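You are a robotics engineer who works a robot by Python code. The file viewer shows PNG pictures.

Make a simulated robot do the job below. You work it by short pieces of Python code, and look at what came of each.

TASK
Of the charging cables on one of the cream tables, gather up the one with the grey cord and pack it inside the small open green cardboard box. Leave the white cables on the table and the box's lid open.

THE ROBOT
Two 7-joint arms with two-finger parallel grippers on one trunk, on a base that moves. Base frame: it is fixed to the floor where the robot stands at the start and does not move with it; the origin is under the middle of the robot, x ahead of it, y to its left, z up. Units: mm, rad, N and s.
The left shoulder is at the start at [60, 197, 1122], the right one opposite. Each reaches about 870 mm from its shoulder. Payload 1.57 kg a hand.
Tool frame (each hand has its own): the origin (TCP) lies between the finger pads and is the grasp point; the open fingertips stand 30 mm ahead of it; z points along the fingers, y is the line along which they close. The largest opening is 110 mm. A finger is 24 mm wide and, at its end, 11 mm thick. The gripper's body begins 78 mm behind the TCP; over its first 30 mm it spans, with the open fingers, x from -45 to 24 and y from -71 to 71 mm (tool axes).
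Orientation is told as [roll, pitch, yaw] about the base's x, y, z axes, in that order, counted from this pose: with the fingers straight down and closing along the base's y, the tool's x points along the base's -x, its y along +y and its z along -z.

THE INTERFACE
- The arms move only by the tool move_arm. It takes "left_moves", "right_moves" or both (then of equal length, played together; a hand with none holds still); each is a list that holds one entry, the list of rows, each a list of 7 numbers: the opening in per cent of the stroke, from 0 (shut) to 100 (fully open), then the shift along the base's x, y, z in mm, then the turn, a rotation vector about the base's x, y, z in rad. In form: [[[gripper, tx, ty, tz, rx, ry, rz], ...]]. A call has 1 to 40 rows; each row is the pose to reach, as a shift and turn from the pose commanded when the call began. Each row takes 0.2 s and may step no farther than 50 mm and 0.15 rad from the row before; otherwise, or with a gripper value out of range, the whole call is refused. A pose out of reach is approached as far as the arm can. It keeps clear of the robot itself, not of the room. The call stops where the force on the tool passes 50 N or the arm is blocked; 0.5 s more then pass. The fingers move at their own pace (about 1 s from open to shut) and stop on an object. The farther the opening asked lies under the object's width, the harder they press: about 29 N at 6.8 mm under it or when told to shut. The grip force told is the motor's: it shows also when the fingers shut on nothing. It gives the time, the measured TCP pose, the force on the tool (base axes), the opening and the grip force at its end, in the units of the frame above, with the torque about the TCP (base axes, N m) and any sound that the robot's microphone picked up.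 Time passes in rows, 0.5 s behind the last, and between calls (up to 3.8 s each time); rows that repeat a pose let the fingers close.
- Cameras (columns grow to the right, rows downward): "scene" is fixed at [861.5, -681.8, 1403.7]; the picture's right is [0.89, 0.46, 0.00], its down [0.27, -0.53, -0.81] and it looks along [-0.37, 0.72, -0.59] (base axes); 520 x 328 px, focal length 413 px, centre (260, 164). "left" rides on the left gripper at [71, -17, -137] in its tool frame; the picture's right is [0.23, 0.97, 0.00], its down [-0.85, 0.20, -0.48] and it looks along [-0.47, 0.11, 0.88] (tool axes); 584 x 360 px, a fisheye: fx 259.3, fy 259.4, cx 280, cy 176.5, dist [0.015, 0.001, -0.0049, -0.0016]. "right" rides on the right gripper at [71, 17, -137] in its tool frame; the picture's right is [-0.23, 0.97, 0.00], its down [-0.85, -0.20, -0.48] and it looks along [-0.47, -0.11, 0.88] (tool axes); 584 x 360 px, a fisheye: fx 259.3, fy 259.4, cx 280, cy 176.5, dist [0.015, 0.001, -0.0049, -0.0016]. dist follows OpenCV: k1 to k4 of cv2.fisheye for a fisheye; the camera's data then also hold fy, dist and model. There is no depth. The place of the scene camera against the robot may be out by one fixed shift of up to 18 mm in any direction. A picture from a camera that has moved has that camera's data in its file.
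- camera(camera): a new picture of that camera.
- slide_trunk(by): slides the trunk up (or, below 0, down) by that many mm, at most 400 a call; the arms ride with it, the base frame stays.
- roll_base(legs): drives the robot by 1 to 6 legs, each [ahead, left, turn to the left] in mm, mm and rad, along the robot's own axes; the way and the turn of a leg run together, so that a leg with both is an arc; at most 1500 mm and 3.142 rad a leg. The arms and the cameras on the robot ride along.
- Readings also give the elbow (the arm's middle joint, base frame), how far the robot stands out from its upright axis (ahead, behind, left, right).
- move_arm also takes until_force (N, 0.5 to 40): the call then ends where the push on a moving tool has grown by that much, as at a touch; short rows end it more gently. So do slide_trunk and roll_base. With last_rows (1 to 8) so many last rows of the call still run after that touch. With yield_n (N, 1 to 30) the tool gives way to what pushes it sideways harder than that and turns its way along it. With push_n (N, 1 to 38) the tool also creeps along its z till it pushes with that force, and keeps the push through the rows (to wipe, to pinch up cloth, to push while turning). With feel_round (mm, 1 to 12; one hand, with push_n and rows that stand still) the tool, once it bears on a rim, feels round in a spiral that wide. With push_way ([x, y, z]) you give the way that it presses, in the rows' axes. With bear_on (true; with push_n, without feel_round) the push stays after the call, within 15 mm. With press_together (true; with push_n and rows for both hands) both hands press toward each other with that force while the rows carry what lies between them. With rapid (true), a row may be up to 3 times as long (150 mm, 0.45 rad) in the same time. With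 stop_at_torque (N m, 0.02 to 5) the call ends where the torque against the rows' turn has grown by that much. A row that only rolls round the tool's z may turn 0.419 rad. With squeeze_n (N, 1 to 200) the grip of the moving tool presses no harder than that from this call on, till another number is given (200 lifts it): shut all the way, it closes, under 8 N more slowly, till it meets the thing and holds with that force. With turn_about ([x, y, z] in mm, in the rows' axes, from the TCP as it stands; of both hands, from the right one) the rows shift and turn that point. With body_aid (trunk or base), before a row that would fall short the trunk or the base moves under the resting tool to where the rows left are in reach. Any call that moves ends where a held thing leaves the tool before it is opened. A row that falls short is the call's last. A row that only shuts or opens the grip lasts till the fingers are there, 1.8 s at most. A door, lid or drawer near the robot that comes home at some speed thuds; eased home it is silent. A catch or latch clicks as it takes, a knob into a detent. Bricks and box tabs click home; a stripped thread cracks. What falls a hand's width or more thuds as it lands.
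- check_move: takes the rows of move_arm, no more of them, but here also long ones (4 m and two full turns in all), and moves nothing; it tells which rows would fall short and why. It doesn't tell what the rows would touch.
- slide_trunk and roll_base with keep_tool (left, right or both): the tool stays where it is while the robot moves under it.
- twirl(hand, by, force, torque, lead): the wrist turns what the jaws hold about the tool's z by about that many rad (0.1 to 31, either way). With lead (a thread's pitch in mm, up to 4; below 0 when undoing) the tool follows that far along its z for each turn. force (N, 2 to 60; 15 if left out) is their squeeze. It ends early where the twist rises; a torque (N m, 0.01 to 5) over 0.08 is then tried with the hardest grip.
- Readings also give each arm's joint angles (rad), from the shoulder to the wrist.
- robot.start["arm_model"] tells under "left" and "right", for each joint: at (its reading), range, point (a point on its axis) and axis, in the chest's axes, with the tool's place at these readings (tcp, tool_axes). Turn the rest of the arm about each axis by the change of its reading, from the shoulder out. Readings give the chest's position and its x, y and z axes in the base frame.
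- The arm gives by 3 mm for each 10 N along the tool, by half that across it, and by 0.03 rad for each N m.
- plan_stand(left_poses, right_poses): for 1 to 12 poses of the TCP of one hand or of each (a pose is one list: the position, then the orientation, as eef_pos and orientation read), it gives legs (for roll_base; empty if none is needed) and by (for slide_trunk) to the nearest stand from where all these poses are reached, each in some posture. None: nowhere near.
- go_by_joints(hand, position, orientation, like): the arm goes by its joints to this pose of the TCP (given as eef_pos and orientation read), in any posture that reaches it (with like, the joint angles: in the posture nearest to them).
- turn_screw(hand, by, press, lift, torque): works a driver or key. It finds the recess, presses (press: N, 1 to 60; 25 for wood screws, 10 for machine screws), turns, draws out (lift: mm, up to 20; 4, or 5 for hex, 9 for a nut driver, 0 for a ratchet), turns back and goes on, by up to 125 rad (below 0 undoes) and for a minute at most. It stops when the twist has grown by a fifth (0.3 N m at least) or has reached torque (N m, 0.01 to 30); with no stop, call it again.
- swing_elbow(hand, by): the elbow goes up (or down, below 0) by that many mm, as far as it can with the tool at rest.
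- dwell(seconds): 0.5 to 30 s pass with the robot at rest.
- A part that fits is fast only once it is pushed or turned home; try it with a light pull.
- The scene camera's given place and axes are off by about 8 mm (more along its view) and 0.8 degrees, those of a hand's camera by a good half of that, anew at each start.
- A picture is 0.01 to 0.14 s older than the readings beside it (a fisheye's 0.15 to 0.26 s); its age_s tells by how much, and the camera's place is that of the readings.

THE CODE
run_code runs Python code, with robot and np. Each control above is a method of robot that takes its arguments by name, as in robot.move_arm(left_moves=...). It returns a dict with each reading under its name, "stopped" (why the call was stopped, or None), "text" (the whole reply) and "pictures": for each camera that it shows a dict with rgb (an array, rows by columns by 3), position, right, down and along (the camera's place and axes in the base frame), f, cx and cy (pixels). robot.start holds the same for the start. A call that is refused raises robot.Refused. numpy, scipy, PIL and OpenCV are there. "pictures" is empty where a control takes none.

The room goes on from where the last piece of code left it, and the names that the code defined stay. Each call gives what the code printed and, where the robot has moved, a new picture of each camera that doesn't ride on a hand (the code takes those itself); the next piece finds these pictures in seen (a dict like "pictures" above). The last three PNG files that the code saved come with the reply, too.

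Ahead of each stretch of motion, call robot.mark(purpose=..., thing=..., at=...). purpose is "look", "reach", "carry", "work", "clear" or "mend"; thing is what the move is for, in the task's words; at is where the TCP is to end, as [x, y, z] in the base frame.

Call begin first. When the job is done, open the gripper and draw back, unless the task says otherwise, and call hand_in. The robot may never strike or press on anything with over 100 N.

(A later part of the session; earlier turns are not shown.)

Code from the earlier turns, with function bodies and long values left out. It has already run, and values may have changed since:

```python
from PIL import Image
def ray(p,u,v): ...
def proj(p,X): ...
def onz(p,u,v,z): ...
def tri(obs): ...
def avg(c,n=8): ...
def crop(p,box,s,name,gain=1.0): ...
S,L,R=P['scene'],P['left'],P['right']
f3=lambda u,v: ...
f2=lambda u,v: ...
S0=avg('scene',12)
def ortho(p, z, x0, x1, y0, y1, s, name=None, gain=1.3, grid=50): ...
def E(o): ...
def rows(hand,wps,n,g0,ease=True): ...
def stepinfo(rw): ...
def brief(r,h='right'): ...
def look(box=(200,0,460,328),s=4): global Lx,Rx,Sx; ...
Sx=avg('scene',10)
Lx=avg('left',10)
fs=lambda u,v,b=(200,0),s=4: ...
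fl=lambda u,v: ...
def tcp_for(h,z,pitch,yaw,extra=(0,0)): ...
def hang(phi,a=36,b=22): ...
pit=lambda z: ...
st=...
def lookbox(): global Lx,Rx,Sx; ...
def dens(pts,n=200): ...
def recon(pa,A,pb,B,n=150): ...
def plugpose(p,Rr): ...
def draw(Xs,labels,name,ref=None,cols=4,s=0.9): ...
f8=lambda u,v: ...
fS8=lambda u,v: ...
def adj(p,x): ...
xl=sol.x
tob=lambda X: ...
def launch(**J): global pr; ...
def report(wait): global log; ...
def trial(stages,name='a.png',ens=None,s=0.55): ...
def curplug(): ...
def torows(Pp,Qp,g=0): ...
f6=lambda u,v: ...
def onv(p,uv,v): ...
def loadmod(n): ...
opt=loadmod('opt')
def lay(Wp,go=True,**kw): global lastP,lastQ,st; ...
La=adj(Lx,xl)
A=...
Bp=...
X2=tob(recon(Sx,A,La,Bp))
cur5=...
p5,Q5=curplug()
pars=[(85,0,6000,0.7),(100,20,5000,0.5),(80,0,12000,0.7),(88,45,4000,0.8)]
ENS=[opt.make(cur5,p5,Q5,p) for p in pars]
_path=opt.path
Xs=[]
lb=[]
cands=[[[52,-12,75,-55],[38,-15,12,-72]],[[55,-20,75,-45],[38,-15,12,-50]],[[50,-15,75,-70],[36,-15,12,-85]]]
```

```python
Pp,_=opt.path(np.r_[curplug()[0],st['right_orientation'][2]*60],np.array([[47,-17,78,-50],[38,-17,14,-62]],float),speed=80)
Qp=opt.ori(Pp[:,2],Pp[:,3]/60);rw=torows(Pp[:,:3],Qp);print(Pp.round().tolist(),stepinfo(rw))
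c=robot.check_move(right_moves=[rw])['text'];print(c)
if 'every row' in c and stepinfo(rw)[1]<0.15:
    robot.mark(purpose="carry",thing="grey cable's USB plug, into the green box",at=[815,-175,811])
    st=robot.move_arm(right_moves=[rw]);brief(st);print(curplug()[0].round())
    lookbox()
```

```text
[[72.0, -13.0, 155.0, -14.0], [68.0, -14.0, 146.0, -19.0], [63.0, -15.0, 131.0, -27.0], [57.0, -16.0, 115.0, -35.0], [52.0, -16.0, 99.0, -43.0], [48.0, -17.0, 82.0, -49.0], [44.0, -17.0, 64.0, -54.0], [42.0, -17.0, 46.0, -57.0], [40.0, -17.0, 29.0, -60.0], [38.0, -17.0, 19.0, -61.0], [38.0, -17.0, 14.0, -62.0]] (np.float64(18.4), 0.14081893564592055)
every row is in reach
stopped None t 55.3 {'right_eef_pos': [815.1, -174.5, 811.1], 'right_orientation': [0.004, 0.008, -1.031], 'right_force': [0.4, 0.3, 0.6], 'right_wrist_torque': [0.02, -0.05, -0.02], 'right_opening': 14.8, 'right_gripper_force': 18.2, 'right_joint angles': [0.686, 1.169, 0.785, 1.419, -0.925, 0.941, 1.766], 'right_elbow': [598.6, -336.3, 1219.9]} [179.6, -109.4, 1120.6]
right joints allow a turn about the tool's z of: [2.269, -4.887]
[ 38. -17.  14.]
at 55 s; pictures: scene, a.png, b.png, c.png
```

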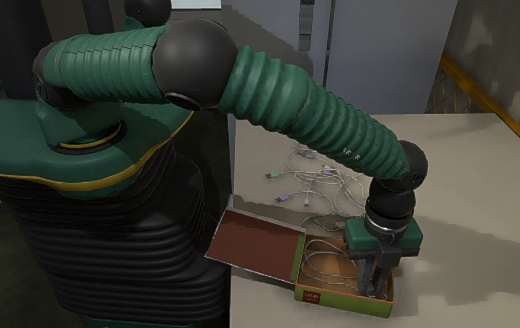

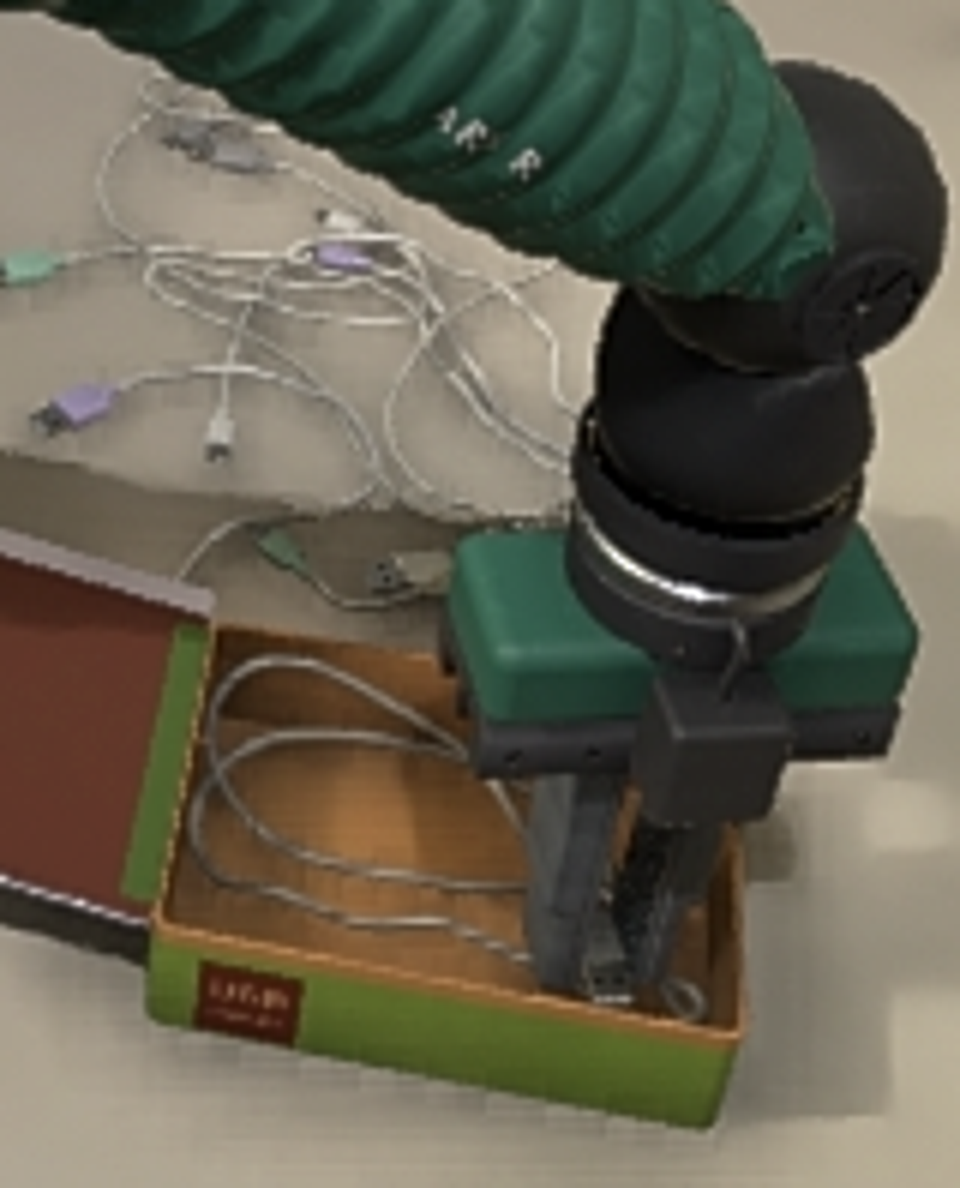

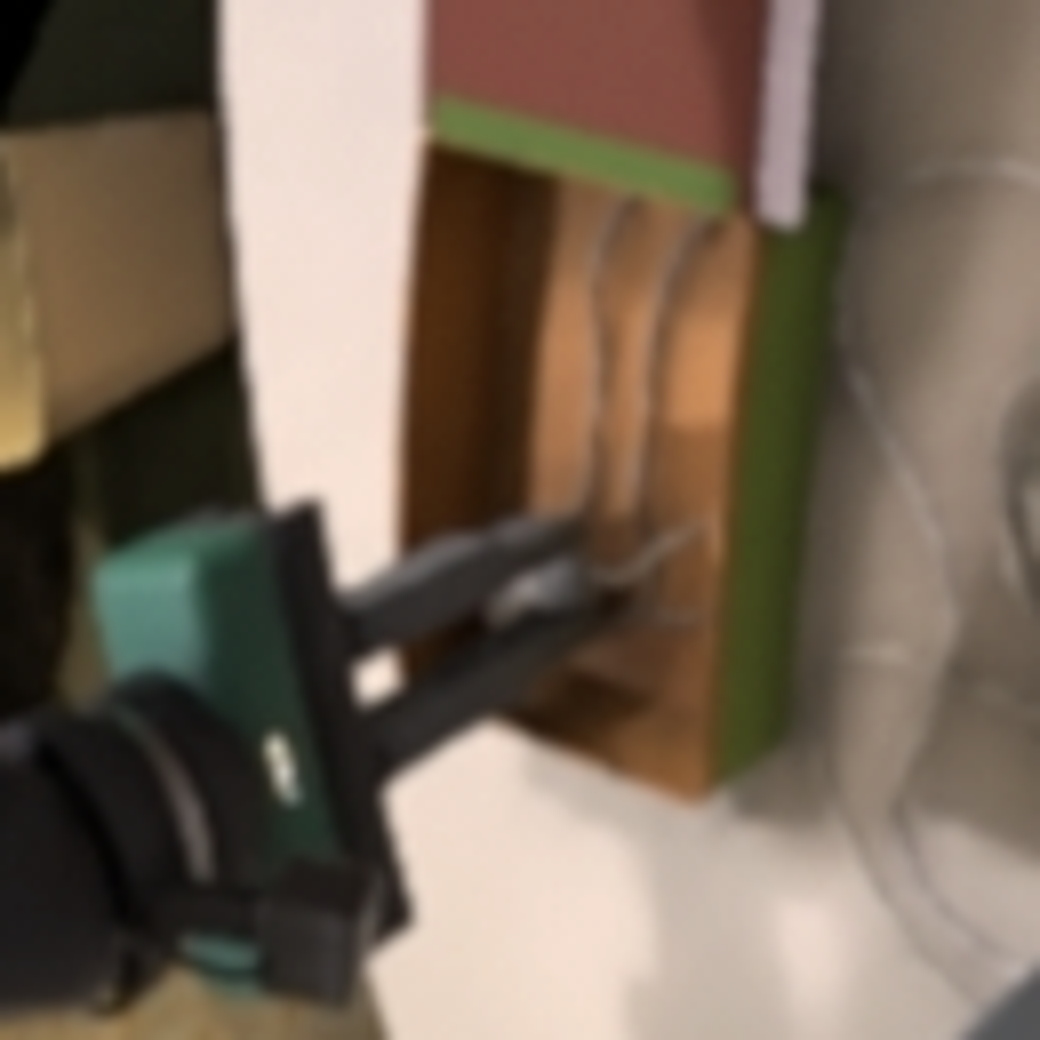

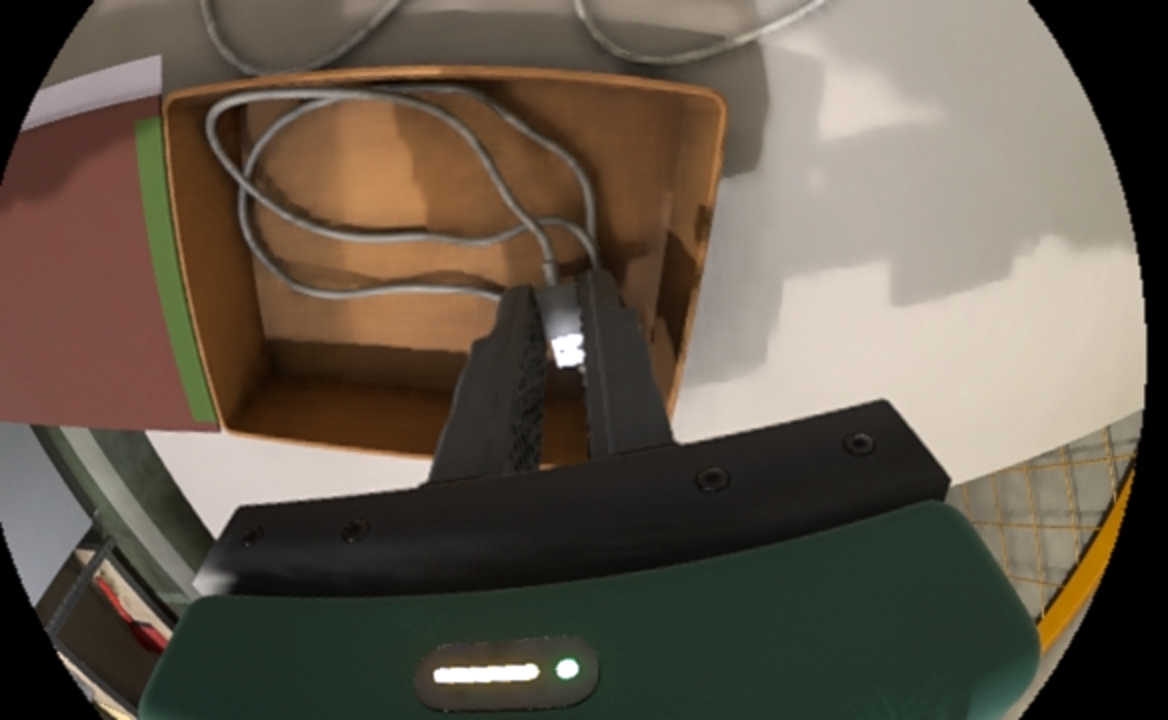

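```python
A=[f6(*p) for p in [(420,880),(330,863),(270,835),(225,780),(213,720),(235,678),(285,660),(340,675),(410,715),(465,752)]]
Bp=[f2(*p) for p in [(430,237),(340,232),(280,210),(235,172),(212,125),(235,98),(300,93),(380,94),(440,115),(482,152)]]
print(tob(recon(Sx,A,Rx,Bp,80))[::7].round().tolist())
robot.mark(purpose="clear",thing="grey cable in the green box",at=[790,-185,960])
up_=rows('right',[([815,-174.5,865],[0,0,-1.03],22),([790,-190,960],[0,0,-1.03],50)],9,21)
rw=[[21,0,0,0,0,0,0]]*2+up_
print(stepinfo(rw),np.round(rw,1)[:,:4].tolist())
st=robot.move_arm(right_moves=[rw]);brief(st)
lookbox()
```

```text
[[-10.0, 5.0, 1.0], [-26.0, 5.0, 1.0], [-43.0, 6.0, 2.0], [-58.0, 11.0, 4.0], [-71.0, 21.0, 9.0], [-79.0, 34.0, 17.0], [-77.0, 44.0, 30.0], [-71.0, 58.0, 28.0], [-54.0, 60.0, 32.0], [-38.0, 58.0, 30.0], [-24.0, 57.0, 23.0], [-11.0, 53.0, 19.0], [2.0, 45.0, 19.0]]
(np.float64(21.8), 0.0036041071462346013) [[21.0, 0.0, 0.0, 0.0], [21.0, 0.0, 0.0, 0.0], [21.1, 0.3, 0.2, 6.6], [21.4, 0.8, 0.5, 22.8], [21.8, 0.6, 0.4, 44.4], [25.4, -1.5, -0.9, 65.6], [31.5, -5.5, -3.4, 86.5], [37.5, -11.1, -6.8, 107.1], [43.6, -17.7, -10.9, 127.5], [48.2, -22.9, -14.2, 142.8], [50.0, -25.1, -15.5, 148.9]]
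stopped None t 58.4 {'right_eef_pos': [789.4, -190.1, 961.8], 'right_orientation': [-0.005, -0.004, -1.029], 'right_force': [0.5, 0.2, 0.1], 'right_wrist_torque': [0.01, 0.01, 0.03], 'right_opening': 55.6, 'right_gripper_force': 0.0, 'right_joint angles': [0.84, 0.859, 0.969, 1.545, -0.761, 1.15, 1.709], 'right_elbow': [543.8, -351.7, 1310.2]} [179.5, -109.5, 1121.3]
right joints allow a turn about the tool's z of: [2.443, -4.887]
at 58 s; pictures: scene, a.png, b.png, c.png
```

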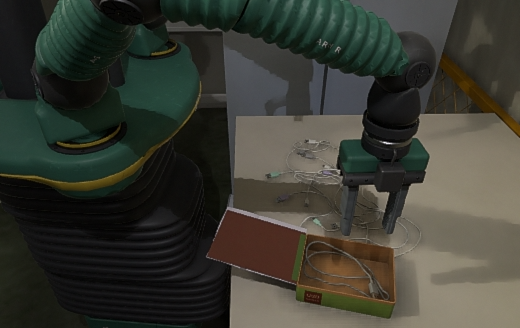

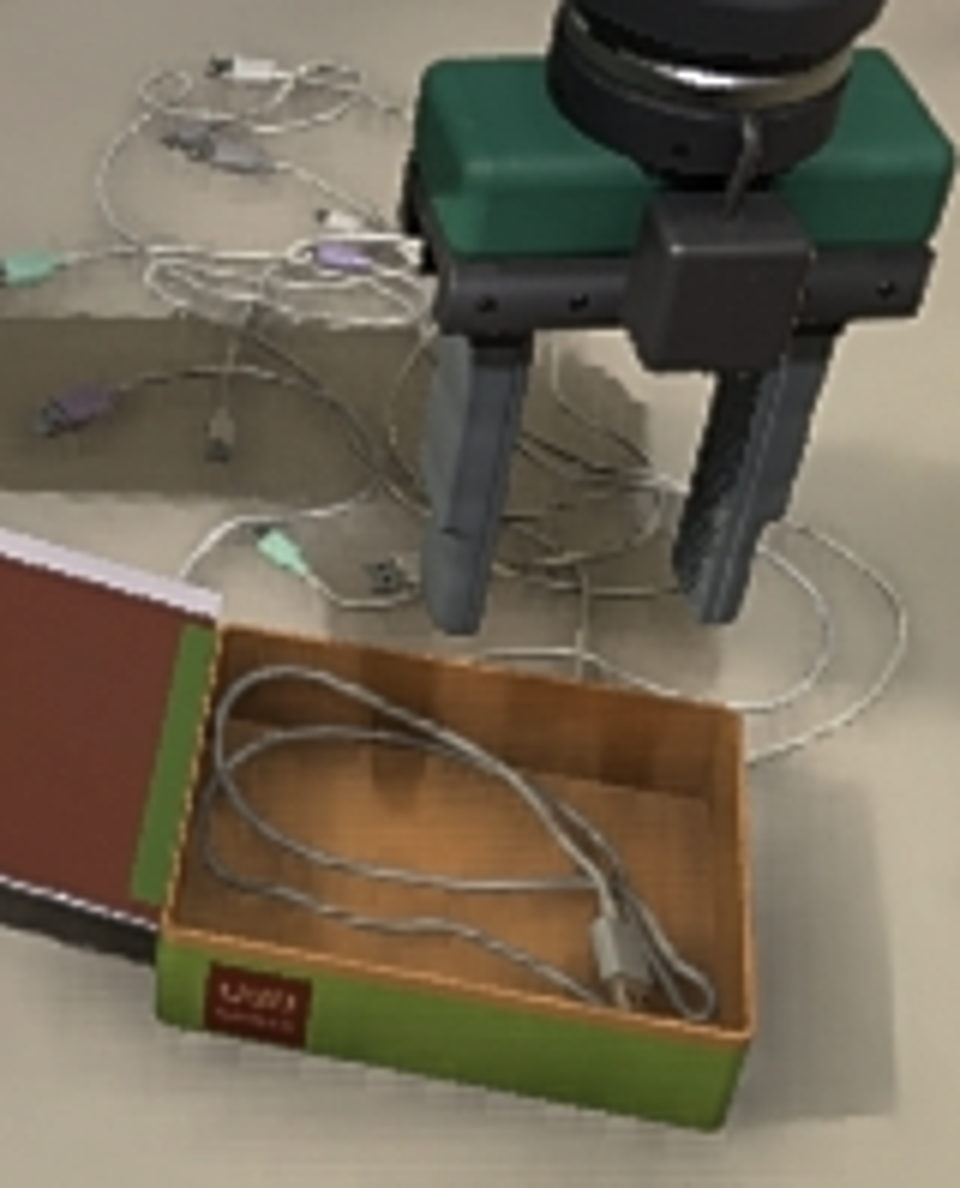

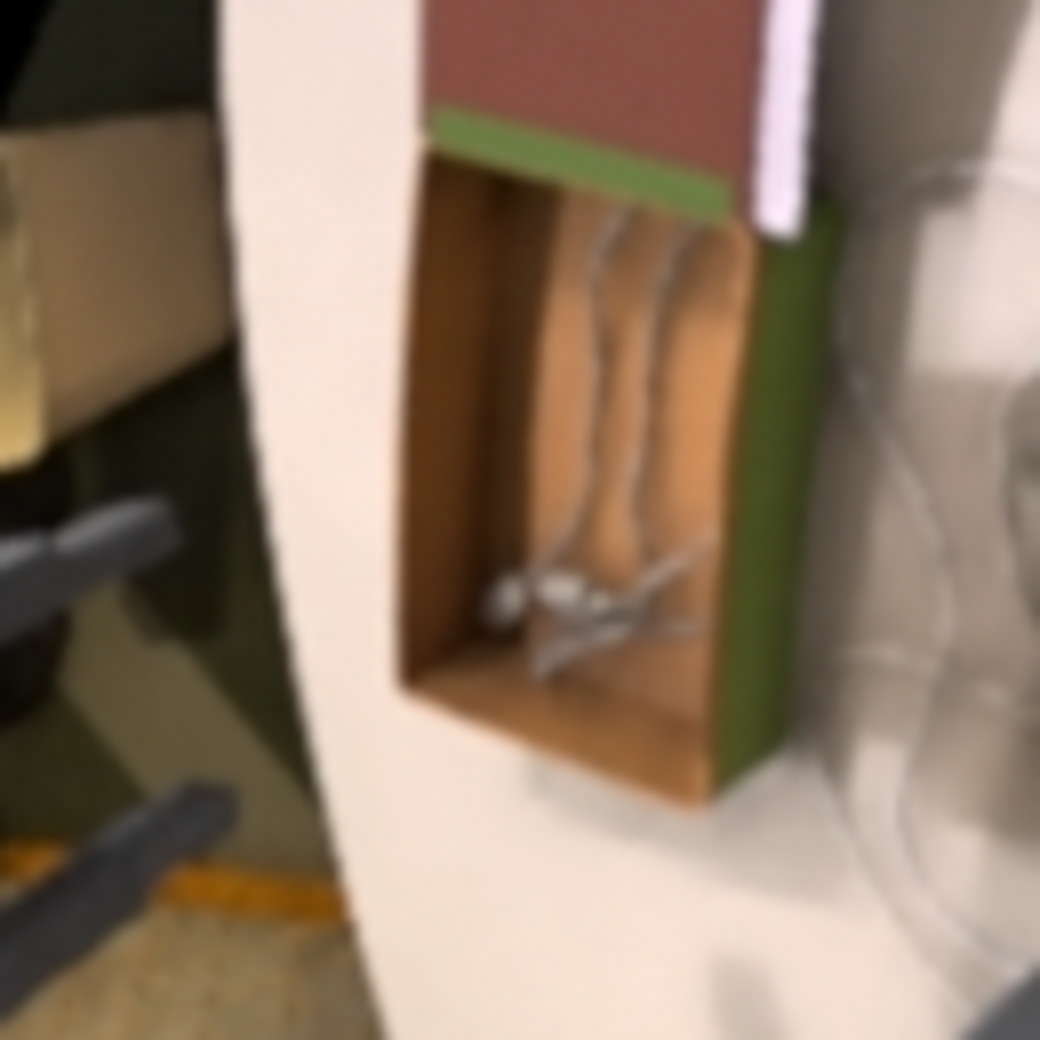

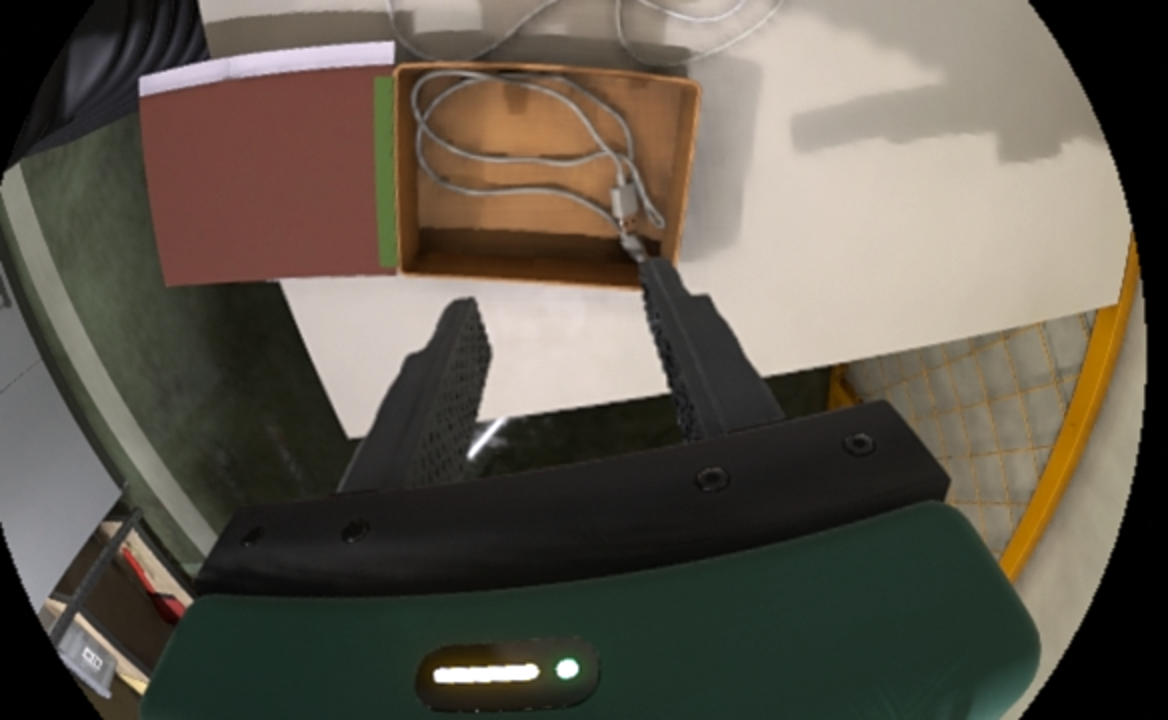

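```python
La=adj(Lx,xl)
print('fold',tob(tri([(Sx,*f6(709,993)),(La,*f8(538,672)),(Rx,*f2(662,222))])[0]).round())
print('usb',tob(tri([(Sx,*f6(620,945)),(La,*f8(566,592)),(Rx,*f2(625,200))])[0]).round())
print('loop',tob(tri([(Sx,*f6(290,670)),(Rx,*f2(450,73))])[0]).round())
print('rim',tob(tri([(Sx,*f6(741,712)),(La,*f8(700,808)),(Rx,*f2(702,82))])[0]).round())
crop(Rx,(185,20,365,155),7,'a.png',1.2)
a=Image.fromarray(S0['rgb']).crop((200,125,435,325));b=Image.fromarray(Sx['rgb']).crop((200,125,435,325))
m=Image.new('RGB',(470,200));m.paste(a,(0,0));m.paste(b,(235,0));m.resize((1645,700),Image.BICUBIC).save('b.png')
print('green plug shift',np.linalg.norm(onz(S,*f3(958,700),776)-onz(S,*f6(280,548),776)).round())
```

```text
fold [ 76. -28.  16.]
usb [ 49. -17.  16.]
loop [-57.  56.  31.]
rim [80. 59. 45.]
green plug shift 36.0
at 58 s; pictures: a.png, b.png
```

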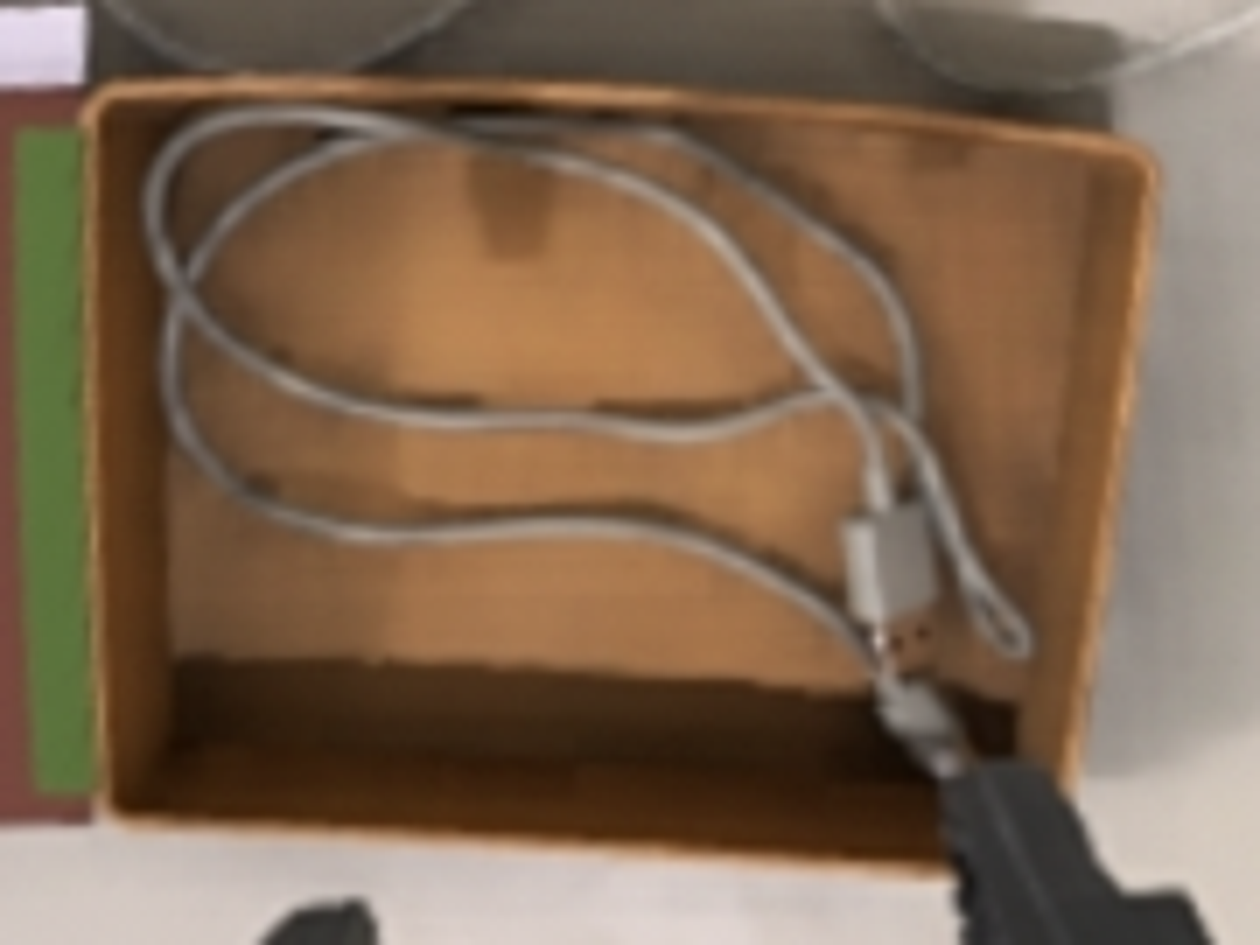

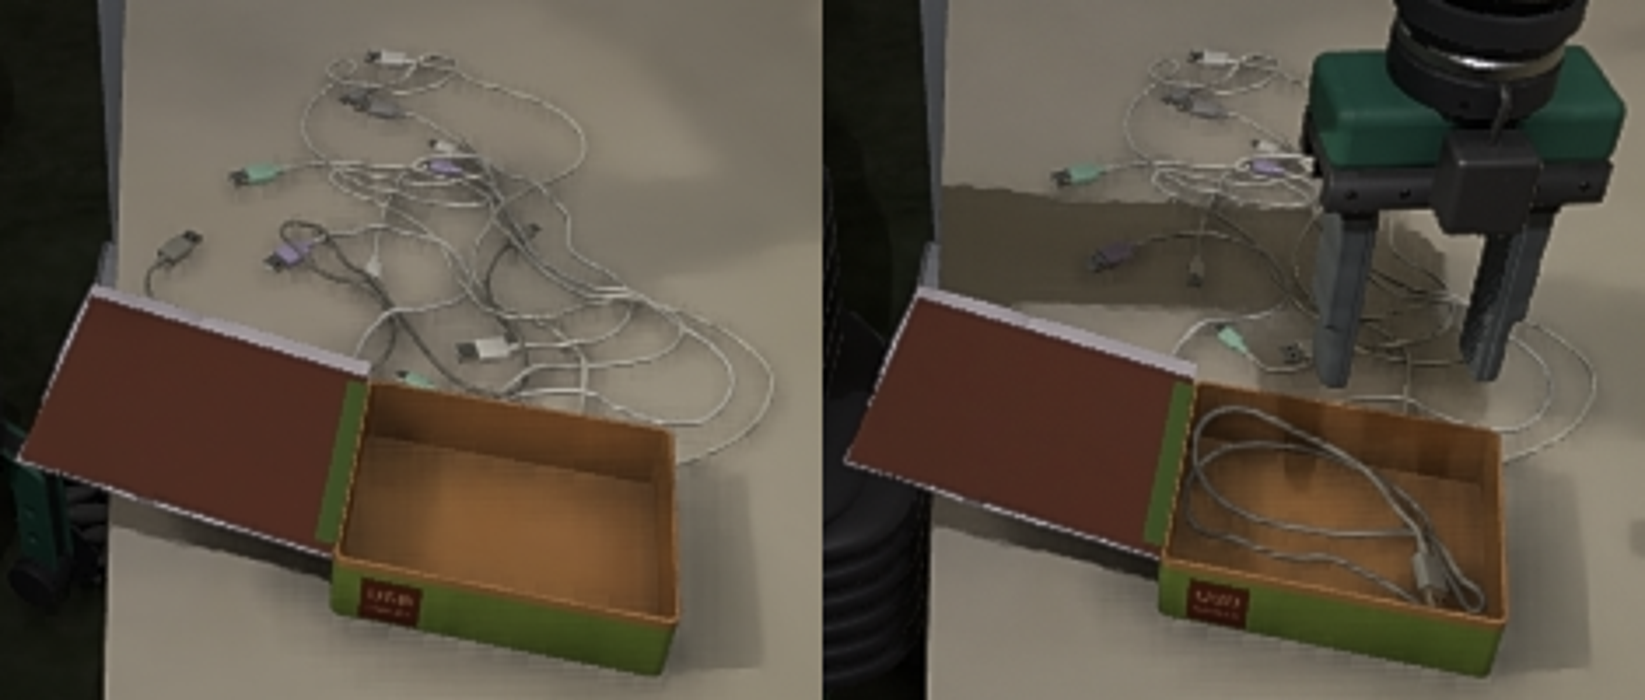

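Request:
hand_in()

```text
Handed in.
```

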